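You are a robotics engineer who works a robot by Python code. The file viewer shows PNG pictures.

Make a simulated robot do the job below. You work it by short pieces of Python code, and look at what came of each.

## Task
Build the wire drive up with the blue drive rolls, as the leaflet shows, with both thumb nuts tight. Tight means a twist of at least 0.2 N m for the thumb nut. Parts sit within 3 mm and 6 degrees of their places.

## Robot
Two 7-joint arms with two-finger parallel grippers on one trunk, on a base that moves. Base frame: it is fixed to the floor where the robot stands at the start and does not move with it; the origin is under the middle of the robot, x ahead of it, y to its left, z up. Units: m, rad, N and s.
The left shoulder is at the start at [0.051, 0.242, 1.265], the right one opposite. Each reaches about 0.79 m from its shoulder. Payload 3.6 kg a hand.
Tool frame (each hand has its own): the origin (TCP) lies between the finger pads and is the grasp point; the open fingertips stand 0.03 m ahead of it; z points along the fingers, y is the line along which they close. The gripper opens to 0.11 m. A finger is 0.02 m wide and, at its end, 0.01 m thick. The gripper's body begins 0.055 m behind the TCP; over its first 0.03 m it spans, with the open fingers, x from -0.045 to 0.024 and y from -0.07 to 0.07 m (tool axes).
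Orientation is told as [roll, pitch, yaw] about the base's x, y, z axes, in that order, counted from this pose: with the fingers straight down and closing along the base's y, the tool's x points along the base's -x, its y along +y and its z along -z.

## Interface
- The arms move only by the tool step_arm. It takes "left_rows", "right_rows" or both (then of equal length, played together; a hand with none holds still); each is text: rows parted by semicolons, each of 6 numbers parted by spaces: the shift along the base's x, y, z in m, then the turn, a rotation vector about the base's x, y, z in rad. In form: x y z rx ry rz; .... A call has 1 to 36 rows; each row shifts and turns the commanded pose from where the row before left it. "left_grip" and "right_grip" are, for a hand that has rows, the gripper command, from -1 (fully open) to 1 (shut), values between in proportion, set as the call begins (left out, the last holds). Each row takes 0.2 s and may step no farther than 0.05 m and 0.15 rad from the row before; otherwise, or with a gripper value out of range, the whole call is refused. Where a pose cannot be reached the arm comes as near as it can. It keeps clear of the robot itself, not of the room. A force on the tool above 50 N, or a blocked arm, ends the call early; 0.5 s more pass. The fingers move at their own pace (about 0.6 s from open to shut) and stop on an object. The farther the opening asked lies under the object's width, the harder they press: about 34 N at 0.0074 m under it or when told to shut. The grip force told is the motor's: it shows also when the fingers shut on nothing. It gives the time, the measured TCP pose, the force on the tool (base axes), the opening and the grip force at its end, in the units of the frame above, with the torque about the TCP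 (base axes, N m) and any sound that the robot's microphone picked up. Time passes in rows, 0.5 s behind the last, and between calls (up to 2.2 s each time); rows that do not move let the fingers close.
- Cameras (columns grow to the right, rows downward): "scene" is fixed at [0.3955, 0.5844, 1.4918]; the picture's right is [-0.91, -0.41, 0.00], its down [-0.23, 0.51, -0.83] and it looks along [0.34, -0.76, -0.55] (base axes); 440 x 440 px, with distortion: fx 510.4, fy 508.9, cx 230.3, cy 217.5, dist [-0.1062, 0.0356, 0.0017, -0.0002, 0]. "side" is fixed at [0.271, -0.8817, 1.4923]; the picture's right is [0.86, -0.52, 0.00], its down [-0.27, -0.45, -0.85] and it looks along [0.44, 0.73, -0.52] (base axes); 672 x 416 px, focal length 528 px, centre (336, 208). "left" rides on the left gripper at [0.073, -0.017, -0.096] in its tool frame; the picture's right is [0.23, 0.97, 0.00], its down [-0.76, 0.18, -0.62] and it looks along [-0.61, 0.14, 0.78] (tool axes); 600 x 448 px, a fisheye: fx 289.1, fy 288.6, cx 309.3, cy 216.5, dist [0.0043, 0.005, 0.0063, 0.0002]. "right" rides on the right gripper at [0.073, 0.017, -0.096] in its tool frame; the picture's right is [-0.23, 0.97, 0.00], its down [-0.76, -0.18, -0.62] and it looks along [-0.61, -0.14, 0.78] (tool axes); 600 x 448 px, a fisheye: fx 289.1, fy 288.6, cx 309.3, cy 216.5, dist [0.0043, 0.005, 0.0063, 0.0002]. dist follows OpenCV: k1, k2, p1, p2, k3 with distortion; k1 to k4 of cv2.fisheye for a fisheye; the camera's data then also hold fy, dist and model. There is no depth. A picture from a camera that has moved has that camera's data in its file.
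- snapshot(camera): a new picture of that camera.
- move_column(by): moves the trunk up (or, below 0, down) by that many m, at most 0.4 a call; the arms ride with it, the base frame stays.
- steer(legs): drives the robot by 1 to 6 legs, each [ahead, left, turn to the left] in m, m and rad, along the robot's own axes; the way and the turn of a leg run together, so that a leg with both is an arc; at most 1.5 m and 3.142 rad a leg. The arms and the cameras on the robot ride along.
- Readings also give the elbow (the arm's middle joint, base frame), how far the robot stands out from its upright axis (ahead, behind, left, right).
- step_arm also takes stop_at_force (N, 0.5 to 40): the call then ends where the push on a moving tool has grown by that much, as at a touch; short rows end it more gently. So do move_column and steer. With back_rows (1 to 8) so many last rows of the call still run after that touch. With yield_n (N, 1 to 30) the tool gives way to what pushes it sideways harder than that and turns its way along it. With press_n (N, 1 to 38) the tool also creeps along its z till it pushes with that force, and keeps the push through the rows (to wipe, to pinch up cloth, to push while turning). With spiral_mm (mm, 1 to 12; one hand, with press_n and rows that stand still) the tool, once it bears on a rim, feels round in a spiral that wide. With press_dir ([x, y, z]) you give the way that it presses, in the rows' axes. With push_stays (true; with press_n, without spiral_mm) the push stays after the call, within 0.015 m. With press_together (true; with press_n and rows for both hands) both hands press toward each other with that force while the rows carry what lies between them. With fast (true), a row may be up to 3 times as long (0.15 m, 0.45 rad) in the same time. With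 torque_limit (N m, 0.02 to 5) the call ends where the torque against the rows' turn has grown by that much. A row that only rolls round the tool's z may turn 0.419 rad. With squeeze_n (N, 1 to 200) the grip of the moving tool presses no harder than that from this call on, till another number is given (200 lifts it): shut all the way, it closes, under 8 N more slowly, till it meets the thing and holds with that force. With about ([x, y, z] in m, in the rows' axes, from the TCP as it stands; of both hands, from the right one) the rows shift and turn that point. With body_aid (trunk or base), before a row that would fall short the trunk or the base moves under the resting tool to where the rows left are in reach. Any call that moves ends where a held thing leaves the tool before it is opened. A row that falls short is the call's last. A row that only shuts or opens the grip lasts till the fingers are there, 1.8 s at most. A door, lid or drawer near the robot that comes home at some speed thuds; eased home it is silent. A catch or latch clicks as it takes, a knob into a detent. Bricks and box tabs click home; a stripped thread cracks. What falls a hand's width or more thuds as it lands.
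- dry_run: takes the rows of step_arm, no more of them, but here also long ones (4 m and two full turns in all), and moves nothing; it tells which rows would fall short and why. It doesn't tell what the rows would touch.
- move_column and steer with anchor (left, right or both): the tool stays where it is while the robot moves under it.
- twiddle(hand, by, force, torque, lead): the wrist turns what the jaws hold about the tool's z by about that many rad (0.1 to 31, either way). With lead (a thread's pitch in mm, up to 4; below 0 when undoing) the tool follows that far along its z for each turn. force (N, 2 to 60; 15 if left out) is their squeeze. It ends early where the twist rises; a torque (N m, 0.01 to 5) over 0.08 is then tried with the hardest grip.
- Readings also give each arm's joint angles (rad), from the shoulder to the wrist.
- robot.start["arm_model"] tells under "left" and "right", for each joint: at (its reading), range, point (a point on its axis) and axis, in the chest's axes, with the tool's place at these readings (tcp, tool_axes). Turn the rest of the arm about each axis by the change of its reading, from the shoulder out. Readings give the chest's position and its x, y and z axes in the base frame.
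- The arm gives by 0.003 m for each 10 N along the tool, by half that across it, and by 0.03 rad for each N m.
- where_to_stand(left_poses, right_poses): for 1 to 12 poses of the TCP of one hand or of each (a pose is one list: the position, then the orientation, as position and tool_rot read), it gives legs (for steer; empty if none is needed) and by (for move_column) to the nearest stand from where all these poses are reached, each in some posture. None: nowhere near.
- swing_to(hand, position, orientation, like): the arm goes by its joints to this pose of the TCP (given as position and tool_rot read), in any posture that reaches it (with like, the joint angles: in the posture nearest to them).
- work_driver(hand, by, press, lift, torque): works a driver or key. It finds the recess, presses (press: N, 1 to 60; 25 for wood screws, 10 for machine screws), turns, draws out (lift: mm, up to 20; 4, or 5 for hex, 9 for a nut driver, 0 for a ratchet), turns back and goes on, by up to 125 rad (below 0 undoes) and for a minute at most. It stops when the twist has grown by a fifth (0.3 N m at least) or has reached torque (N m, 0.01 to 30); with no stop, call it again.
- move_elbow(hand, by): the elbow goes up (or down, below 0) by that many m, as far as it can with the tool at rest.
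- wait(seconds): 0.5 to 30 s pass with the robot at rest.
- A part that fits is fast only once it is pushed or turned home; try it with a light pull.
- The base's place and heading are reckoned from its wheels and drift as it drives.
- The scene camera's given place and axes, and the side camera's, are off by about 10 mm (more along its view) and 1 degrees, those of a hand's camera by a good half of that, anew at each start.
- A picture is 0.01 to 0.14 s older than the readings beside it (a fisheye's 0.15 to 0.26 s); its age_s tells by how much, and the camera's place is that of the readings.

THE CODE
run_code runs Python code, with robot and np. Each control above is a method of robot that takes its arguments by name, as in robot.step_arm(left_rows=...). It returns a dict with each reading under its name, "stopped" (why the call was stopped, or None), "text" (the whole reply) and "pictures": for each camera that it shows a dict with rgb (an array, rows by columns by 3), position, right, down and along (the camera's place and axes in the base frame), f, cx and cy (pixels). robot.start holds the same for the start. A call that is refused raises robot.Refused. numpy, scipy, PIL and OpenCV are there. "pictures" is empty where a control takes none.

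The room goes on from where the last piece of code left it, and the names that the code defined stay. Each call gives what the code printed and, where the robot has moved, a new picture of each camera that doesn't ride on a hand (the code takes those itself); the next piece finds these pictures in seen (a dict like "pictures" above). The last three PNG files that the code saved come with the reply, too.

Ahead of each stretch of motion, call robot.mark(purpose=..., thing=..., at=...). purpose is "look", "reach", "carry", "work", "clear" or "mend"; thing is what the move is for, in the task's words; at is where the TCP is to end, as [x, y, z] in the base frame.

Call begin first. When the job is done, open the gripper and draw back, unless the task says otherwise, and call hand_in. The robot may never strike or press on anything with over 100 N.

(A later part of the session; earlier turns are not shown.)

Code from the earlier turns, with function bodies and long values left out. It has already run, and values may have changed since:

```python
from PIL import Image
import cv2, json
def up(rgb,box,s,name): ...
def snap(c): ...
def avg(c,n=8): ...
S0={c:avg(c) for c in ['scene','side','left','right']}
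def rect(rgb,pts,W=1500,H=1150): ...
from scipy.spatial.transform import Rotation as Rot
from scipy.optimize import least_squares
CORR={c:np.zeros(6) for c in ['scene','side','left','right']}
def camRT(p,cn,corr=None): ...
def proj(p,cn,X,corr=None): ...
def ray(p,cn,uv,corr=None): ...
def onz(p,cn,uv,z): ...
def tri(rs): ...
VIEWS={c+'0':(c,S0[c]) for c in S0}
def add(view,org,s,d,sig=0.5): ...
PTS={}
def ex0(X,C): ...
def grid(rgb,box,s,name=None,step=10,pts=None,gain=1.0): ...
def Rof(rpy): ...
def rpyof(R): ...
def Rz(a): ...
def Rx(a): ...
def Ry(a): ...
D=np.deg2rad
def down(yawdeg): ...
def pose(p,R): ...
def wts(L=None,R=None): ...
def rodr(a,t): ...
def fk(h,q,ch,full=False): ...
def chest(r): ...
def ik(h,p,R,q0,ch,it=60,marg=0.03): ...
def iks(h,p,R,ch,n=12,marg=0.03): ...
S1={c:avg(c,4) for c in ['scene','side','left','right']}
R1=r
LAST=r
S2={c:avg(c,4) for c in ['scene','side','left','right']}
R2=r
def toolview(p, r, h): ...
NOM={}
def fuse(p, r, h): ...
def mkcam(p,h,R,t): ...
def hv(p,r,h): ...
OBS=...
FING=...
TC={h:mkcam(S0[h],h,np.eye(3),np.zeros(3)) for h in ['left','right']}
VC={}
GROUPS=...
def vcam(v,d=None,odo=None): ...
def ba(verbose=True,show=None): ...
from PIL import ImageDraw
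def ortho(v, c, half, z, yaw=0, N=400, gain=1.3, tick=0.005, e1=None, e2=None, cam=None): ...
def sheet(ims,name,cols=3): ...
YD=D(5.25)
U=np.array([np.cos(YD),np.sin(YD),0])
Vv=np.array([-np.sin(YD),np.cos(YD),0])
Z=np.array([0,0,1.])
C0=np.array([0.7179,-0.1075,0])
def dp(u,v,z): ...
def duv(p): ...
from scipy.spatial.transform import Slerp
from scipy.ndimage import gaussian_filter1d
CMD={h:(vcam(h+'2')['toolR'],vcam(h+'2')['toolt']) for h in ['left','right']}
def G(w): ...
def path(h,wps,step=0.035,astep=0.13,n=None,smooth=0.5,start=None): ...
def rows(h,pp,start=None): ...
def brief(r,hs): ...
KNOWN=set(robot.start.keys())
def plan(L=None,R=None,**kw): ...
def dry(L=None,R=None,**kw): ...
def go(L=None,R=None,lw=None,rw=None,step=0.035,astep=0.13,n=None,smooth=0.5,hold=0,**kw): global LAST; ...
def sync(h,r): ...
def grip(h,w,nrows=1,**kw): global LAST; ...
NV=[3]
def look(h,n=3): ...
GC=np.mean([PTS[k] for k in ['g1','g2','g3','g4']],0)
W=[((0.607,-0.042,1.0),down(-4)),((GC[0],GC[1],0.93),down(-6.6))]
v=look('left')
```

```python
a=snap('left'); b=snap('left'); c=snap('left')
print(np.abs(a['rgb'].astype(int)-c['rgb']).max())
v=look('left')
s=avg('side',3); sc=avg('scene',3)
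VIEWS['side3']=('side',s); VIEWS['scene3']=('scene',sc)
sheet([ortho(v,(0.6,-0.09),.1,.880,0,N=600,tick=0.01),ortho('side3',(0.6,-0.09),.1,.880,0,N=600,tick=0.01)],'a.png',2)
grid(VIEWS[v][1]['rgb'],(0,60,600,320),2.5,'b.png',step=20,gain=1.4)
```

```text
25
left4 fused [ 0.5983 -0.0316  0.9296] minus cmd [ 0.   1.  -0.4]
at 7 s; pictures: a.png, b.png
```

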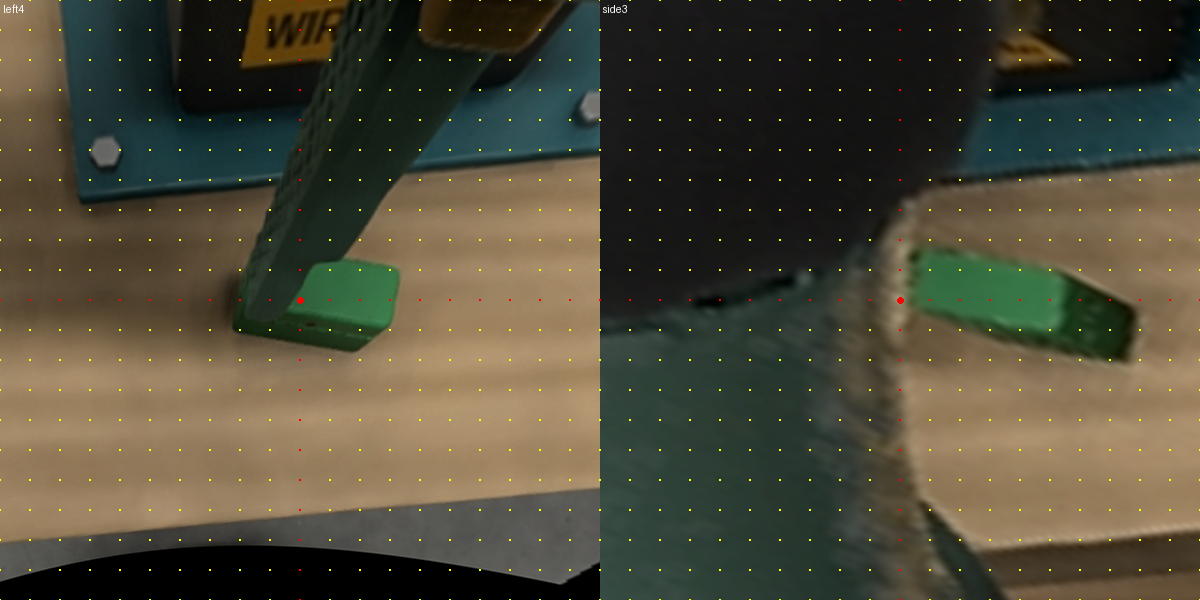

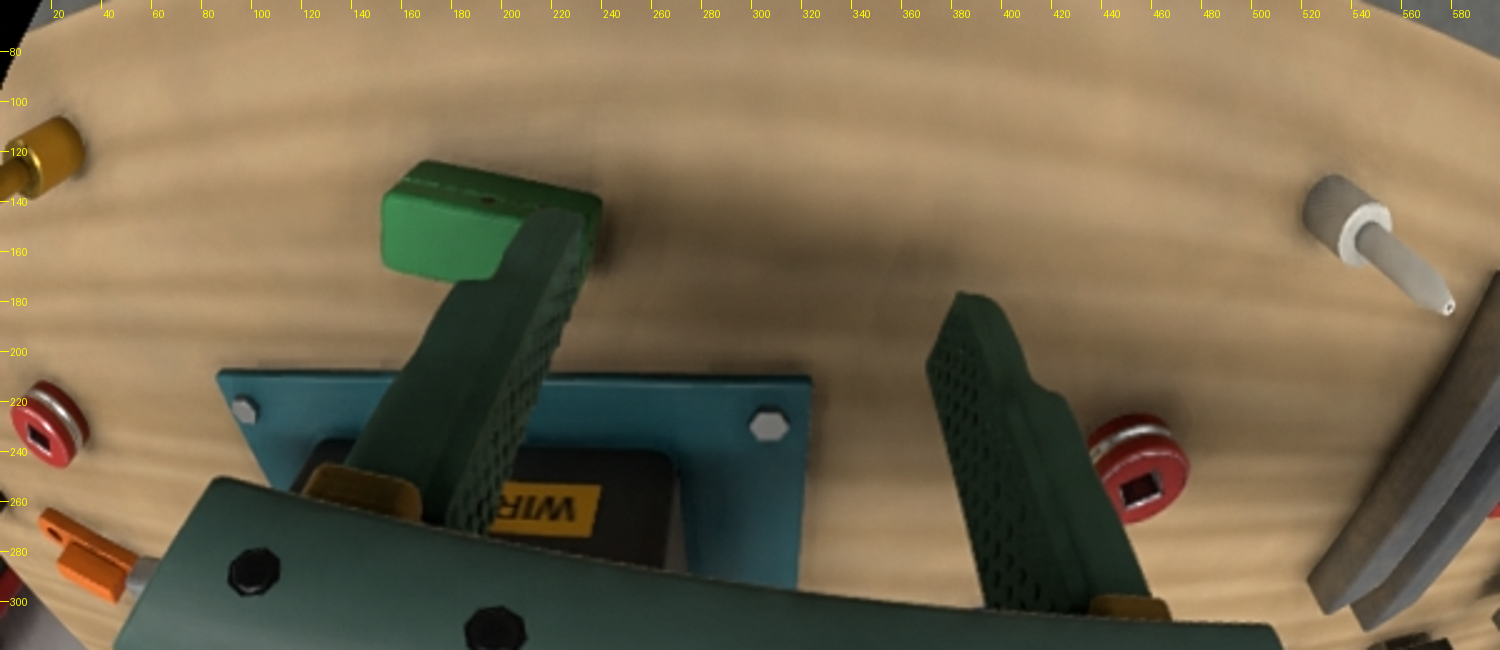

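```python
def gmask(rgb):
    r_,g_,b_=[rgb[...,i].astype(int) for i in range(3)]
    return (g_>r_+35)&(g_>b_+22)&(g_>70)
for i in range(4):
    a=robot.snapshot(camera='left'); m=gmask(a['pictures']['left']['rgb']); b=snap('side'); m2=gmask(b['rgb'])[230:300,230:340]
    print(a['text'],np.argwhere(m).mean(0).round(1),m.sum(),np.argwhere(m2).mean(0).round(1))
v=look('left')
s=avg('side',3); VIEWS['side3']=('side',s)
sheet([ortho(v,(0.6,-0.11),.1,.880,0,N=600,tick=0.01),ortho('side3',(0.6,-0.11),.1,.880,0,N=600,tick=0.01)],'a.png',2)
grid(VIEWS[v][1]['rgb'],(0,60,600,320),2.5,'b.png',step=20,gain=1.4)
p=avg('right',3); Image.fromarray(p['rgb']).save('c.png')
```

```text
taken [155. 176.] 1292 [22.1 49.9]
taken [155.1 175.9] 1278 [22.  49.9]
taken [155.2 175.6] 1249 [22.1 49.9]
taken [155.  176.1] 1298 [22.1 49.9]
left5 fused [ 0.5983 -0.0316  0.9296] minus cmd [ 0.   1.  -0.4]
at 7 s; pictures: a.png, b.png, c.png
```

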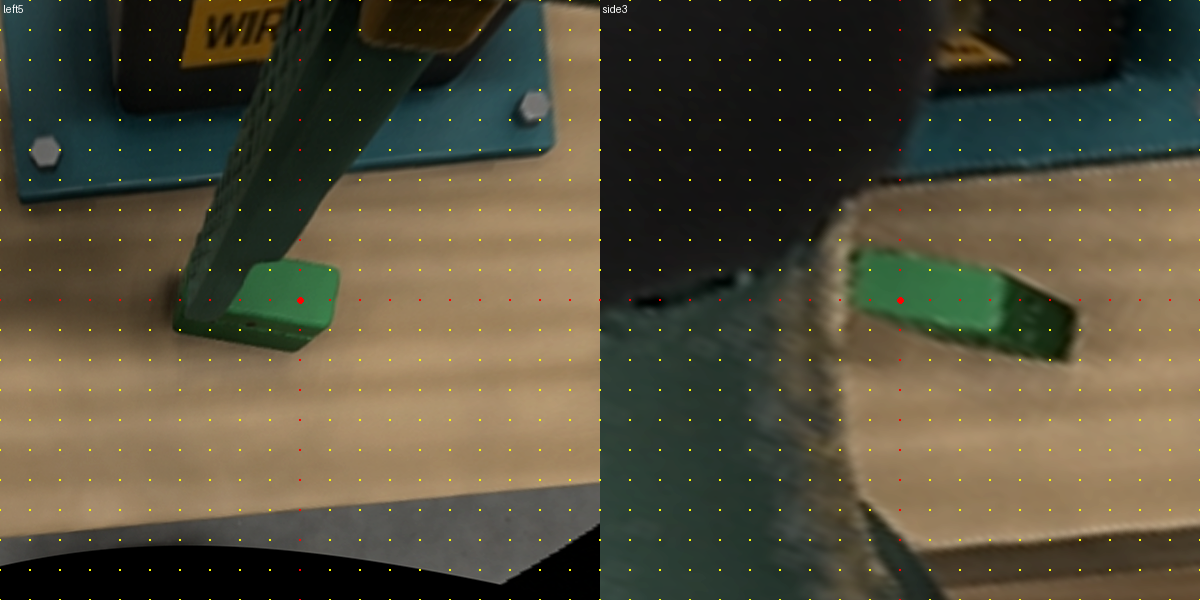

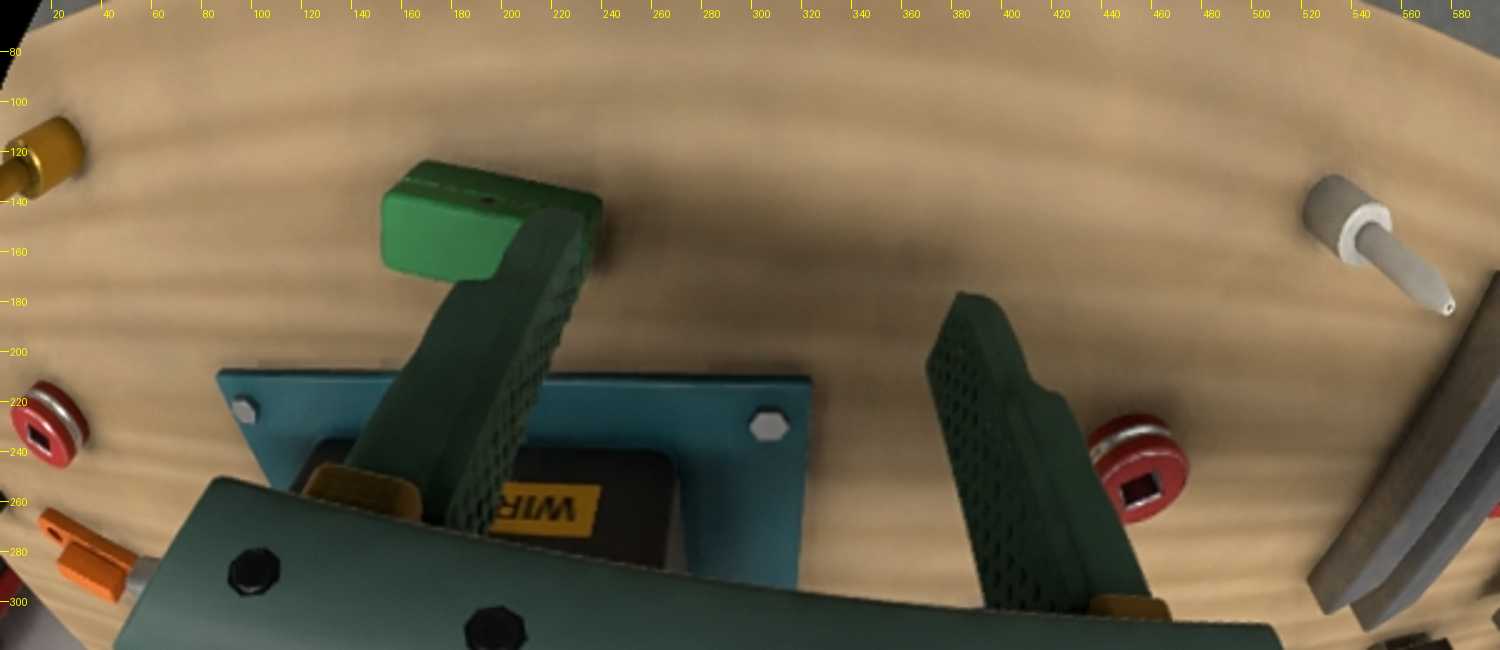

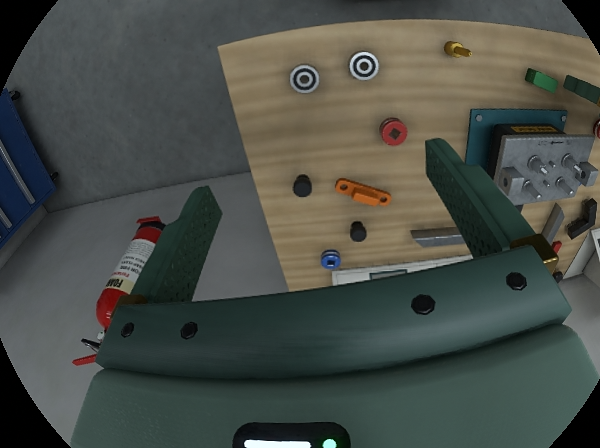

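```python
r=robot.wait(seconds=1.0); LAST=r; brief(r,['left'])
v=look('left'); vr=look('right')
s=avg('side',3); VIEWS['side3']=('side',s)
sheet([ortho(x,(0.6,-0.13),.06,.880,0,N=500,tick=0.01) for x in [v,vr,'side3']],'a.png',3)
grid(VIEWS[v][1]['rgb'],(0,60,600,320),2.5,'b.png',step=20,gain=1.4)
```

```text
left pos [ 0.5986 -0.0317  0.9296] rot [-0.1  0.3 -6.5] err mm [ 0.3  0.9 -0.4] mrad [-0.  6.  2.] F [-0.3, 0.4, 0.6] T [0.01, 0.0, 0.03] w 0.0719 ff 0.1 
   q [2.016, 0.367, -1.915, 2.147, 2.073, -1.461, 1.854] elbow [0.5626, 0.2409, 1.212]
t 8.4 stopped None {'left_mean force': [-0.16, -0.08, 0.2], 'right_mean force': [0.25, -0.2, 0.12]}
left6 fused [ 0.5985 -0.0316  0.9297] minus cmd [ 0.2  1.  -0.3]
right7 fused [ 0.628  -0.435   1.1384] minus cmd [ 0.3 -0.7 -0.7]
at 8 s; pictures: scene, side, a.png, b.png
```

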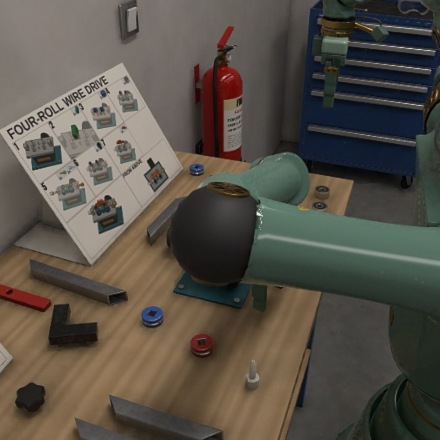

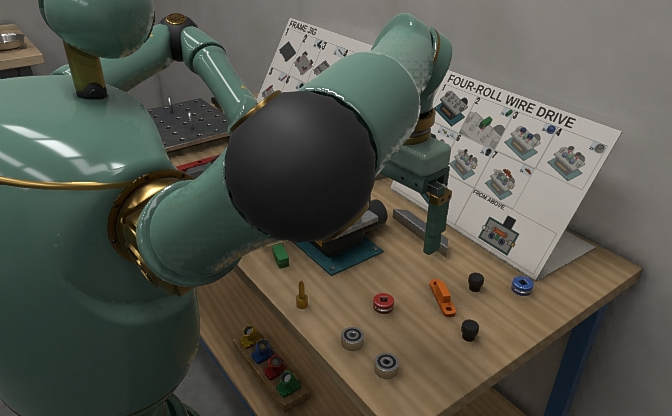

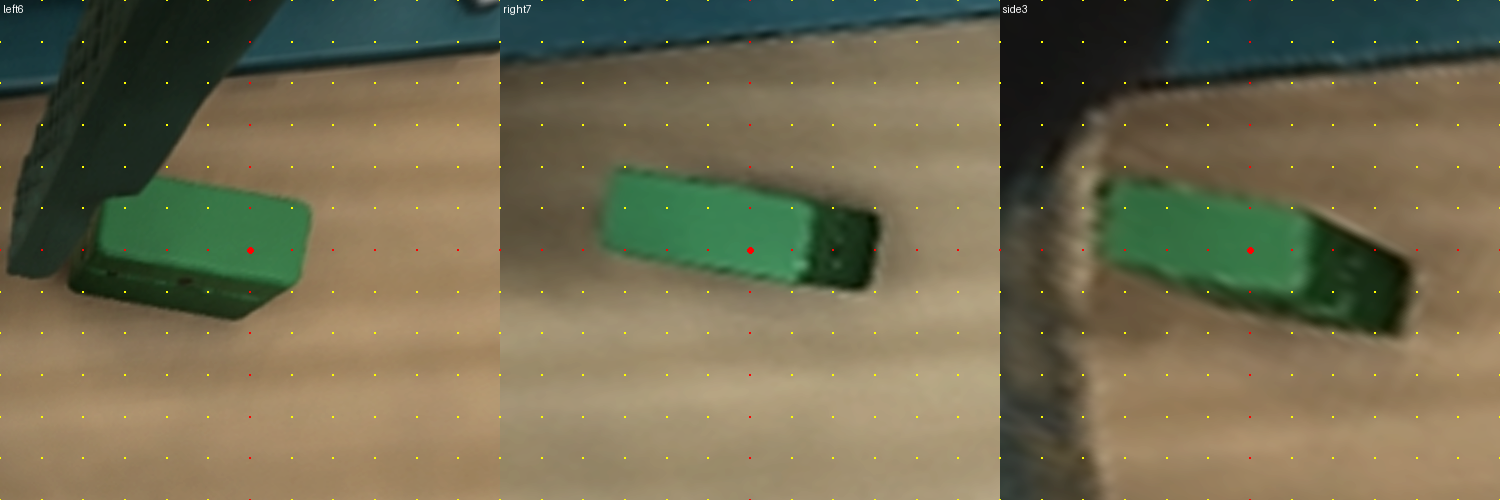

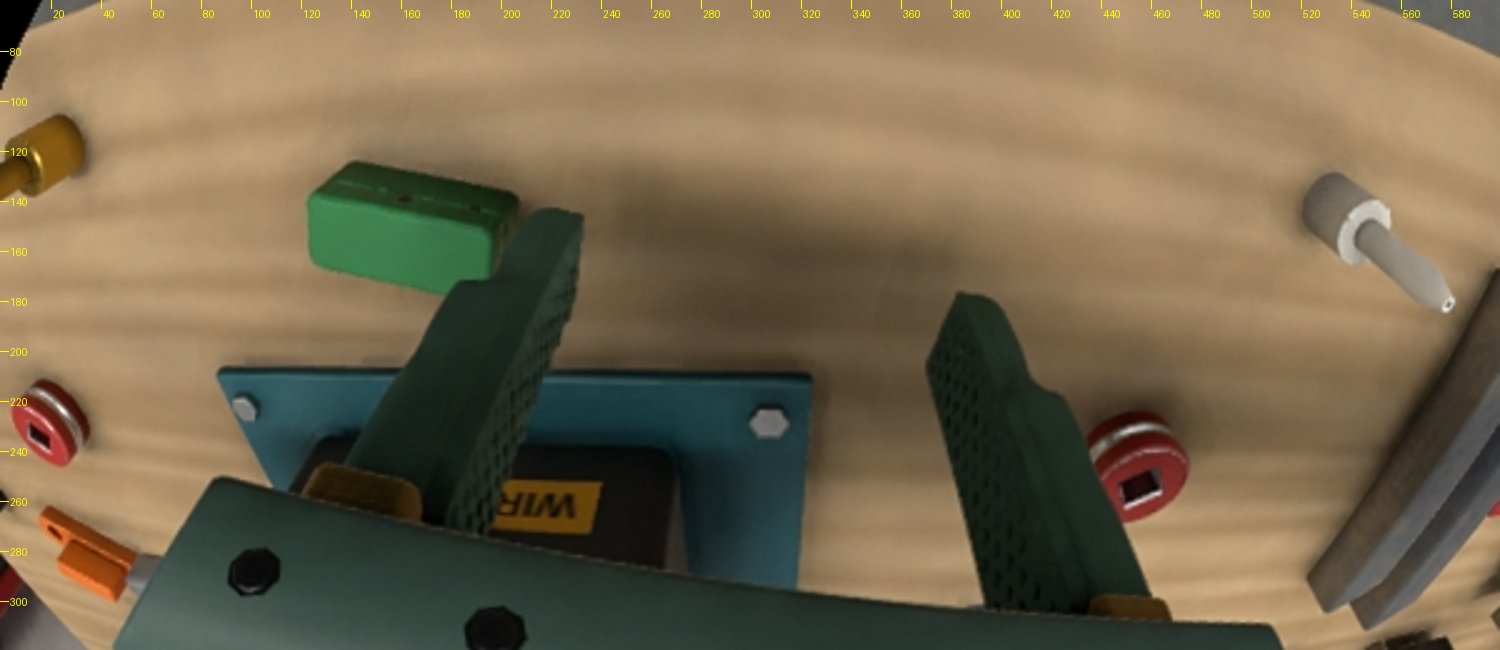

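```python
add('left6',(0,60),2.5,dict(tNR=(217,368),tNL=(812,374),sNR=(246,410),sNL=(770,425),wtip=(1448,304),redL=(1140,488),redR=(38,436)))
FING['left']+=[((1,-1),0.0719,(584/2.5-.5,214/2.5+59.5)),((1,1),0.0719,(958/2.5-.5,291/2.5+59.5)),((-1,1),0.0719,(926/2.5-.5,368/2.5+59.5))]
GC=np.array([0.6046,-0.1187,0.88])
robot.mark(purpose='reach',thing='green centre guide',at=[0.6046,-0.1187,0.895])
r=go(L=[((GC[0],GC[1]-0.0005,0.932),down(-10.3)),((GC[0],GC[1]-0.0005,0.8955),None)],step=0.025,smooth=0.3,hold=1)
v=look('left')
sheet([ortho(v,GC,.045,.880,D(-10.3),N=600),Image.fromarray(VIEWS[v][1]['rgb'])],'a.png',2)
```

```text
left pos [ 0.606  -0.1174  0.8953] rot [  0.1   0.5 -10. ] err mm [ 1.4  1.8 -0.2] mrad [3. 8. 5.] F [-0.8, -0.1, 1.1] T [0.0, 0.04, 0.0] w 0.0719 ff 0.1 
   q [1.923, 0.066, -1.918, 1.922, 2.035, -1.421, 1.866] elbow [0.5959, 0.15, 1.1868]
t 10.0 stopped None {"left joints allow a turn about the tool's z of": [5.411, -1.92]}
left8 fused [ 0.6057 -0.1188  0.8954] minus cmd [ 1.1  0.4 -0.1]
at 10 s; pictures: scene, side, a.png
```

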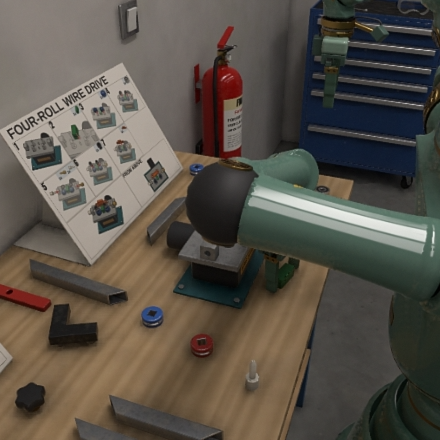

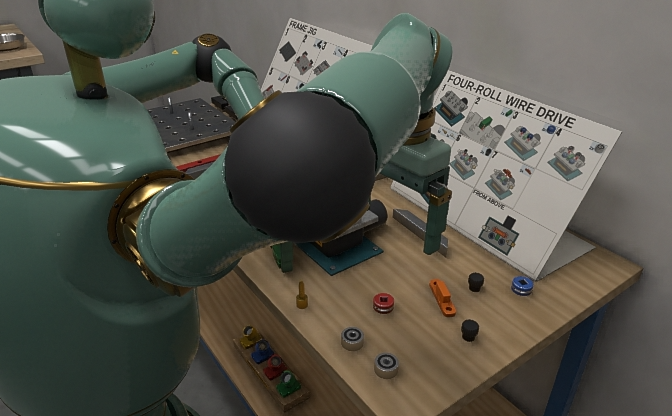

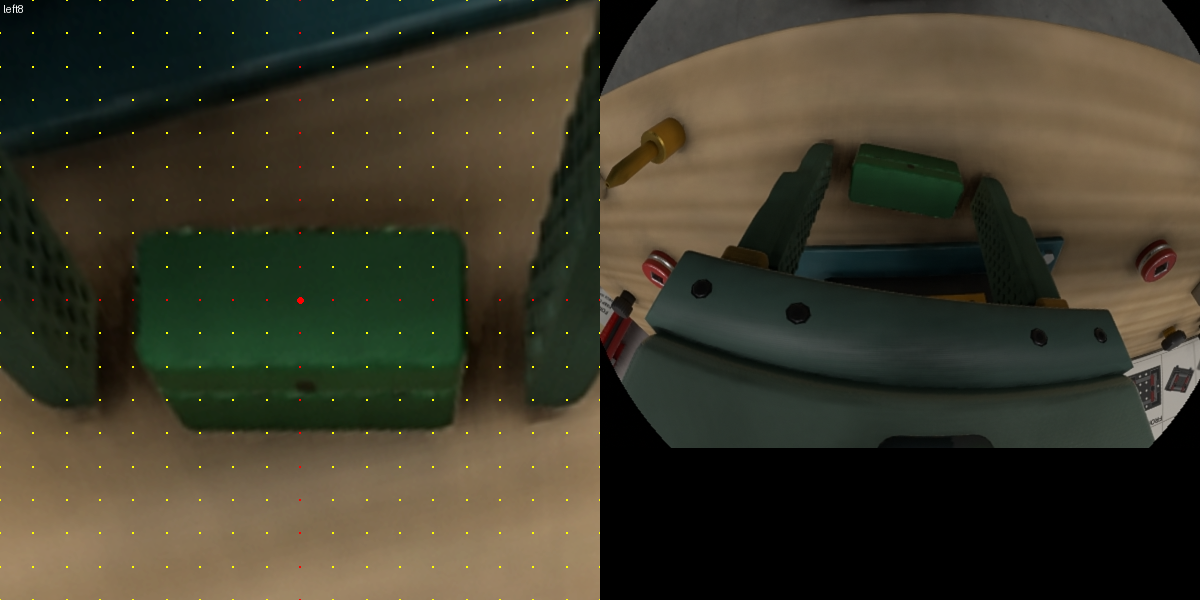

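```python
r=grip('left',0.040)
W=[((0.607,-0.118,0.965),down(-22)),((0.645,-0.114,1.028),down(-62)),(dp(0,0,1.026),down(-84.75)),(dp(0,0,1.012),None)]
dry(W)
if 0.044<r['left_grip_width']<0.053:
    robot.mark(purpose='carry',thing='green centre guide',at=dp(0,0,0.9775).tolist())
    r=go(L=W,hold=1,smooth=0.4)
    v=look('left')
    grid(VIEWS[v][1]['rgb'],(130,40,500,300),4,'a.png',gain=1.5)
```

```text
left pos [ 0.6051 -0.1194  0.8952] rot [  0.3   0.2 -10. ] err mm [ 0.5 -0.2 -0.3] mrad [5. 2. 5.] F [-0.5, -1.2, 0.4] T [0.01, 0.04, 0.04] w 0.0495 ff 31.4 
   q [1.927, 0.063, -1.922, 1.929, 2.028, -1.419, 1.876] elbow [0.595, 0.1518, 1.1861]
t 10.7 stopped None {'left_mean force': [0.18, -0.05, 0.29], 'right_mean force': [0.11, -0.01, -0.13], "left joints allow a turn about the tool's z of": [5.411, -1.92]}
12 rows: every row is in reach
left pos [ 0.7191 -0.1065  1.0104] rot [ -0.3   0.2 -84.9] err mm [ 1.2  1.  -1.6] mrad [ 4.  5. -3.] F [-0.3, -0.6, -0.4] T [-0.03, 0.01, -0.02] w 0.0495 ff 32.0 
   q [1.854, 0.08, -1.515, 1.491, 2.337, -2.019, 0.431] elbow [0.5952, 0.1568, 1.1765]
t 13.9 stopped None {"left joints allow a turn about the tool's z of": [4.014, -3.142]}
left9 fused [ 0.7187 -0.1075  1.0104] minus cmd [ 0.8  0.  -1.6]
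at 14 s; pictures: scene, side, a.png
```

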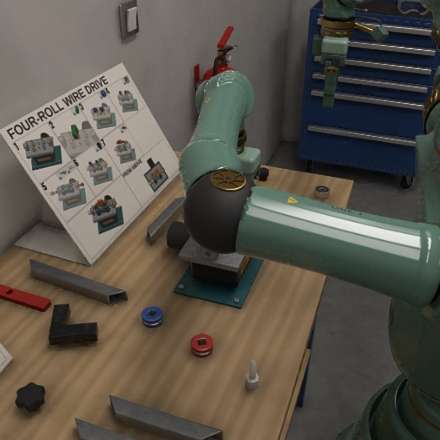

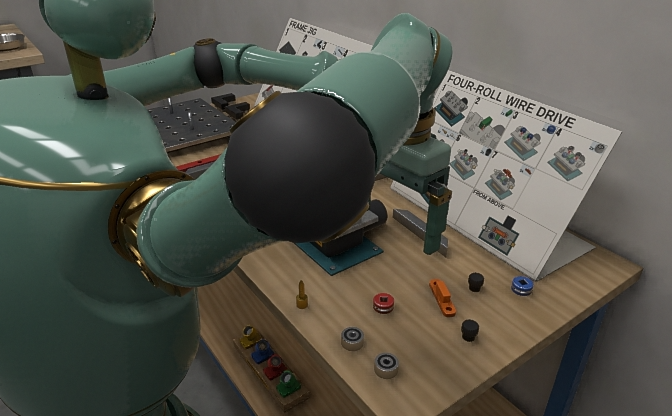

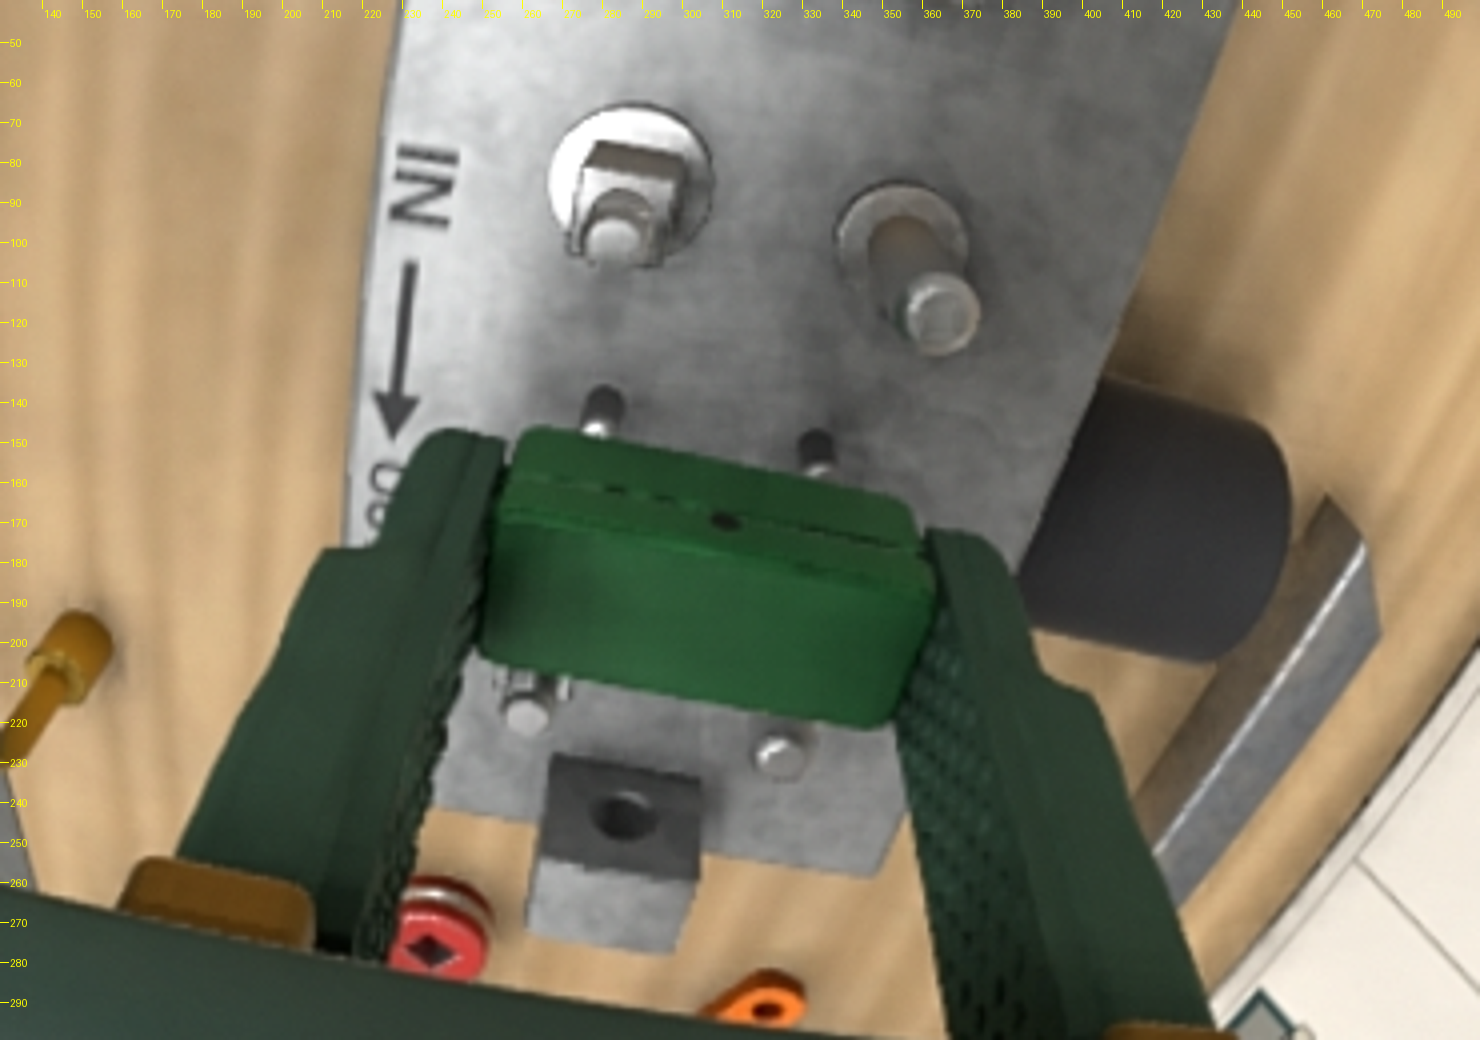

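```python
add('left9',(130,40),4,dict(dL=(613,240),bL=(943,315),dR=(527,714),bR=(779,756),pFR=(873,877),kR2=(537,862),kR3=(700,880),kR4=(678,953),kR1=(525,933),h1=(768,1010),redR=(430,951)))
FING['left']+=[((1,-1),0.0495,(507/4+129.5,440/4+39.5)),((1,1),0.0495,(926/4+129.5,528/4+39.5))]
ba(show=['dL','dR','bL','bR','gN','gF','blueL','blueR','sNL','sNR','tNL','wtip'])
def setframe():
    global C0
    C0=np.mean([PTS[k] for k in ['dL','dR','bL','bR']],0)*[1,1,0]; print('C0',C0.round(4),[duv(PTS[k]).round(4) for k in ['dL','dR','bL','bR','gN','gF']])
setframe()
p=vcam('left9'); print(p['toolt'],duv(p['toolt']))
zt=p['toolt'][2]+0.880-0.8953
sheet([ortho('left9',C0,.035,zt,YD,N=600,gain=1.8),ortho('left9',C0,.035,0.942,YD,N=600),ortho('left9',C0,.035,zt-0.02,YD,N=600,gain=1.8),ortho('left9',dp(0,0.034,0),.035,0.948,YD,N=600)],'a.png',2)
```

```text
side0 rms 0.35  []
scene0 rms 0.35  []
left0 rms 0.5 [-0.1  0.1  0.   0.3  0.4  0.1] [('dL', [-0.6, 1.2])]
right0 rms 0.34 [ 0.1 -0.1  0.  -0.6 -0.5 -0.3] []
left1 rms 0.3 [-0.4  0.1  0.3  0.1  0.  -0. ] [('kR3', [0.2, 1.3])]
right1 rms 0.24 [-0.2  0.2 -0.1  0.1  1.7  0.6] []
left2 rms 0.27 [ 0.7  0.1 -0.  -0.1 -1.4 -0.8] []
right2 rms 0.31 [ 0.9 -0.2  0.4  0.4 -1.1 -1.2] []
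left6 rms 0.3 [-0.2 -0.3 -0.1  0.6  0.5 -0.5] []
left9 rms 0.27 [-0.5 -0.  -0.5 -0.  -0.2  0.2] []
fing left [[-0.3, 0.3], [-0.1, 0.8], [0.3, 0.0], [0.1, 0.1], [0.0, 0.2], [-0.1, -0.0], [-0.6, -0.5], [0.4, -0.1], [0.5, -0.6]]
fing right [[-0.1, 0.0], [0.1, 0.1], [0.1, 0.1], [-0.0, -0.7]]
odo [-0.0016 -0.0006  0.0073] fp [-0.0003  0.0006 -0.0001]
scene [-0.0031  0.0027  0.003  -0.0047  0.0006 -0.0041]
side [-0.002   0.0008  0.0014 -0.0049  0.0031 -0.0034]
left [ 0.0013 -0.0019  0.0057 -0.0091  0.0018  0.0002]
right [-0.0012 -0.0004  0.0034  0.0023 -0.0141  0.0035]
dL [ 0.6971 -0.0748  0.9761]
dR [ 0.7034 -0.1429  0.976 ]
bL [ 0.7346 -0.0715  0.9751]
bR [ 0.7398 -0.1395  0.9752]
gN [ 0.7027 -0.1089  0.9548]
gF [ 0.7344 -0.1059  0.9548]
blueL [0.7706 0.0729 0.8767]
blueR [ 0.9414 -0.4205  0.8767]
sNL [ 0.6586 -0.0245  0.8681]
sNR [ 0.6746 -0.1998  0.8681]
tNL [ 0.6453 -0.0141  0.8616]
wtip [0.5662 0.1259 0.9143]
C0 [ 0.7187 -0.1072  0.    ] [array([-0.0186,  0.0342,  0.9761]), array([-0.0185, -0.0342,  0.976 ]), array([0.0191, 0.0341, 0.9751]), array([ 0.018 , -0.0341,  0.9752]), array([-0.0161, -0.0002,  0.9548]), array([ 0.0157, -0.0001,  0.9548])]
[ 0.71817036 -0.10753378  1.00994582] [-0.00057886 -0.00027967  1.00994582]
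at 14 s; pictures: a.png
```

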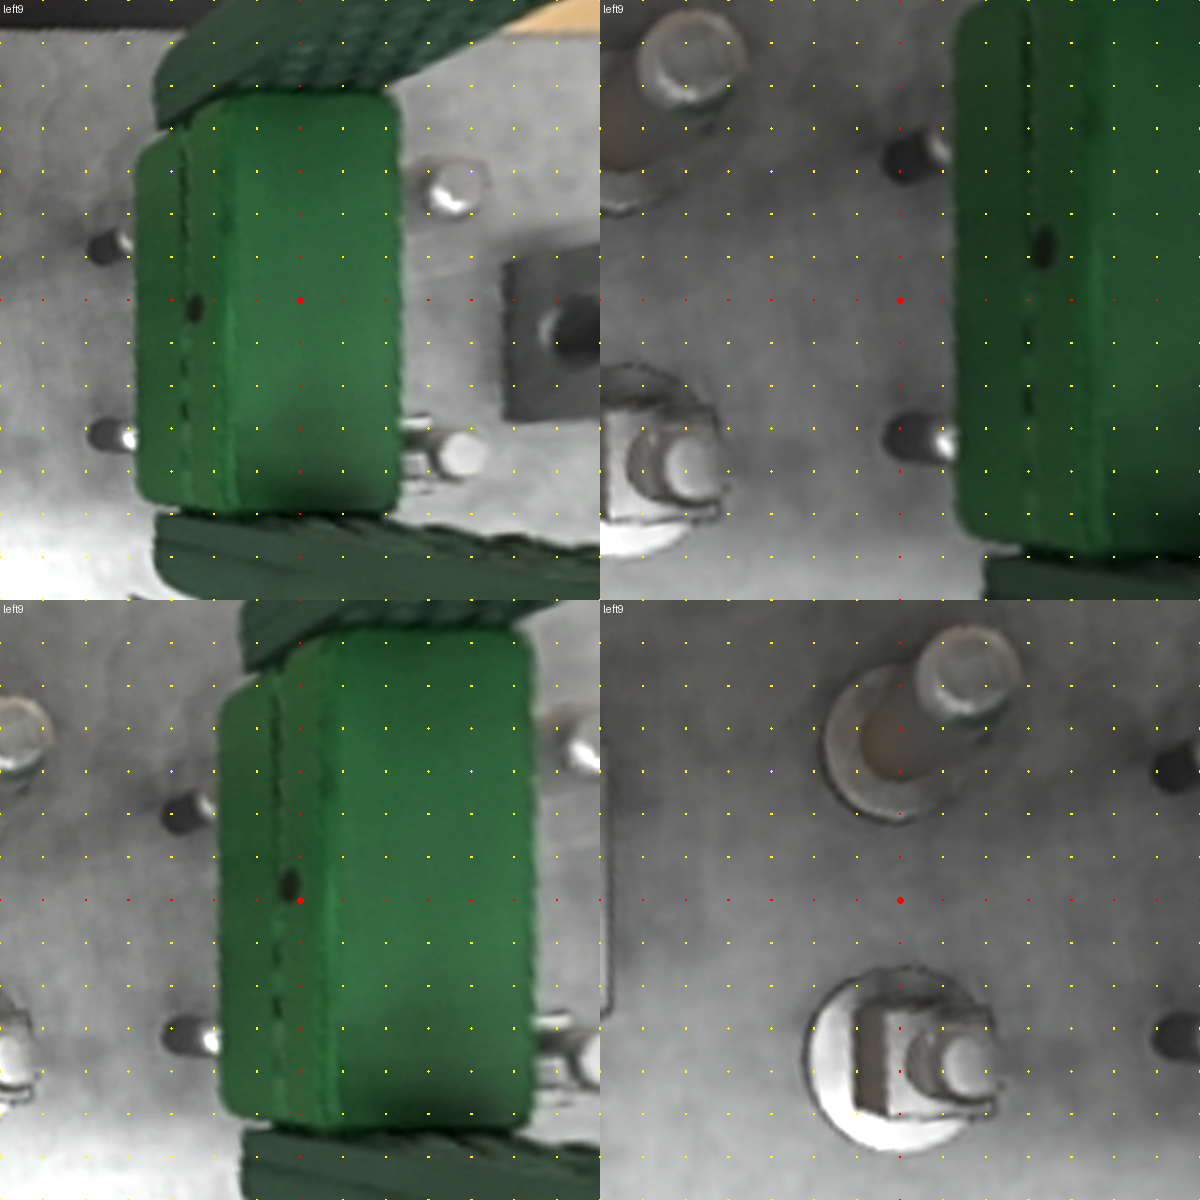

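```python
def rel(h,d,R=None): return (CMD[h][1]+np.array(d),R)
t=CMD['left'][1]+0.0005*U+0.0004*Vv
r=go(L=[((t[0],t[1],0.996),None),((t[0],t[1],0.974),None)],step=0.006,smooth=0,stop_at_force=8)
v=look('left')
grid(VIEWS[v][1]['rgb'],(130,40,500,300),4,'a.png',gain=1.5)
```

```text
left pos [ 0.7195 -0.1054  0.9791] rot [ -0.1   0.2 -84.7] err mm [1.1 1.7 5.1] mrad [4. 1. 1.] F [0.2, -0.6, 2.6] T [0.02, -0.04, -0.01] w 0.0495 ff 31.4 
   q [1.787, 0.082, -1.532, 1.501, 2.25, -1.977, 0.41] elbow [0.5989, 0.1576, 1.1566]
t 16.2 stopped stopped in row 8 (left hand): the force on the tool changed by as much as was asked; the commanded pose now lies on the row's line, as far along as the tool got {"left joints allow a turn about the tool's z of": [3.84, -3.316], 'stopped in row 8 (left hand)': "the force on the tool changed by as much as was asked; the commanded pose now lies on the row's line, as far along as the tool got"}
left10 fused [ 0.7186 -0.1067  0.9792] minus cmd [0. 0. 0.]
at 16 s; pictures: scene, side, a.png
```

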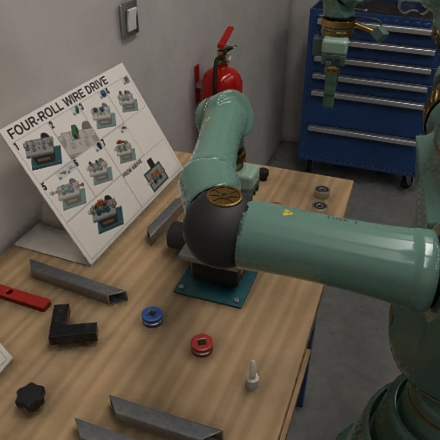

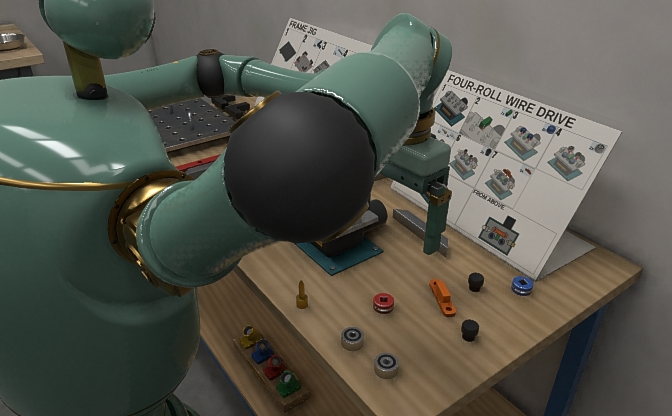

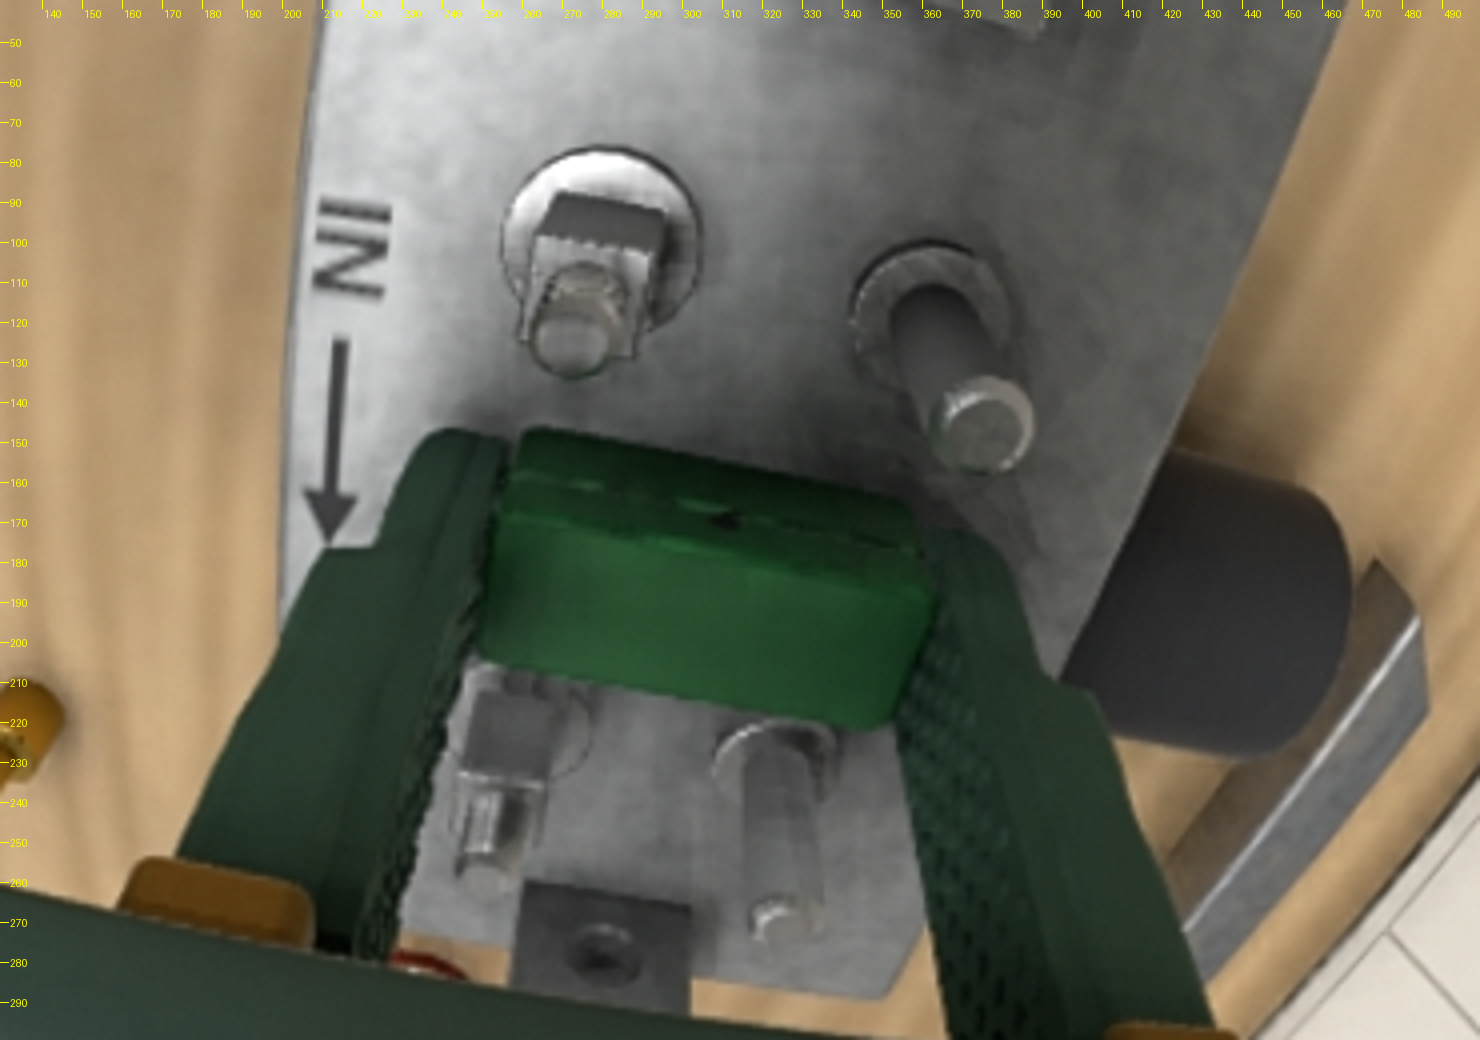

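```python
def press(h,n,nrows=5,**kw):
    global LAST
    r=robot.step_arm(**{h+'_rows':'; '.join(['0 0 0 0 0 0']*nrows)},press_n=n,**kw); LAST=r; brief(r,[h]); sync(h,r); return r
robot.mark(purpose='work',thing='green centre guide',at=dp(0,0,0.977).tolist())
r=press('left',18,4)
print(r['text'])
v=look('left')
grid(VIEWS[v][1]['rgb'],(130,40,500,300),4,'a.png',gain=1.5)
```

```text
left pos [ 0.7194 -0.1053  0.979 ] rot [  0.1   0.1 -84.9] err mm [ 0.8  1.4 -0.2] mrad [-3. -2. -2.] F [1.8, -0.6, 18.0] T [-0.01, 0.04, -0.02] w 0.0495 ff 32.0 
   q [1.785, 0.084, -1.531, 1.499, 2.244, -1.974, 0.407] elbow [0.5989, 0.1576, 1.1566]
t 17.2 stopped None {'left_mean force': [0.94, -0.99, 13.9], 'right_mean force': [-0.2, -0.14, -0.11], "left joints allow a turn about the tool's z of": [3.84, -3.316]}
time: 17.2
left_position: [0.7194, -0.1053, 0.979]
left_tool_rot: [0.001, 0.001, -1.481]
left_contact_force: [1.8, -0.6, 18.0]
left_mean force: [0.94, -0.99, 13.9]
left_wrist_torque: [-0.01, 0.04, -0.02]
left_grip_width: 0.0495
left_finger_force: 32.0
left_joint angles: [1.785, 0.084, -1.531, 1.499, 2.244, -1.974, 0.407]
left_elbow: [0.5989, 0.1576, 1.1566]
right_position: [0.6275, -0.4355, 1.1377]
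right_tool_rot: [0.002, -0.001, 0.18]
right_contact_force: [0.1, 0.6, -0.5]
right_mean force: [-0.2, -0.14, -0.11]
right_wrist_torque: [-0.02, 0.01, 0.01]
right_grip_width: 0.1097
right_finger_force: 0.0
right_joint angles: [0.419, 2.218, 0.124, 2.227, 2.85, -1.768, 1.126]
right_elbow: [0.4034, -0.6156, 1.3392]
left joints allow a turn about the tool's z of: [3.84, -3.316]
trunk travel left (down, up): [-0.262, 0.501]
robot x, y, heading: [0.2458, -0.1521, 0.176]
stands out: [0.529, 0.301, 0.305, 0.568]
chest position: [0.3125, -0.1378, 1.1475]
chest axes: [[0.9677, 0.1734, -0.1832], [-0.1764, 0.9843, 0.0002], [0.1804, 0.0321, 0.9831]]
left11 fused [ 0.7188 -0.1059  0.9792] minus cmd [0. 0. 0.]
at 17 s; pictures: scene, side, a.png
```

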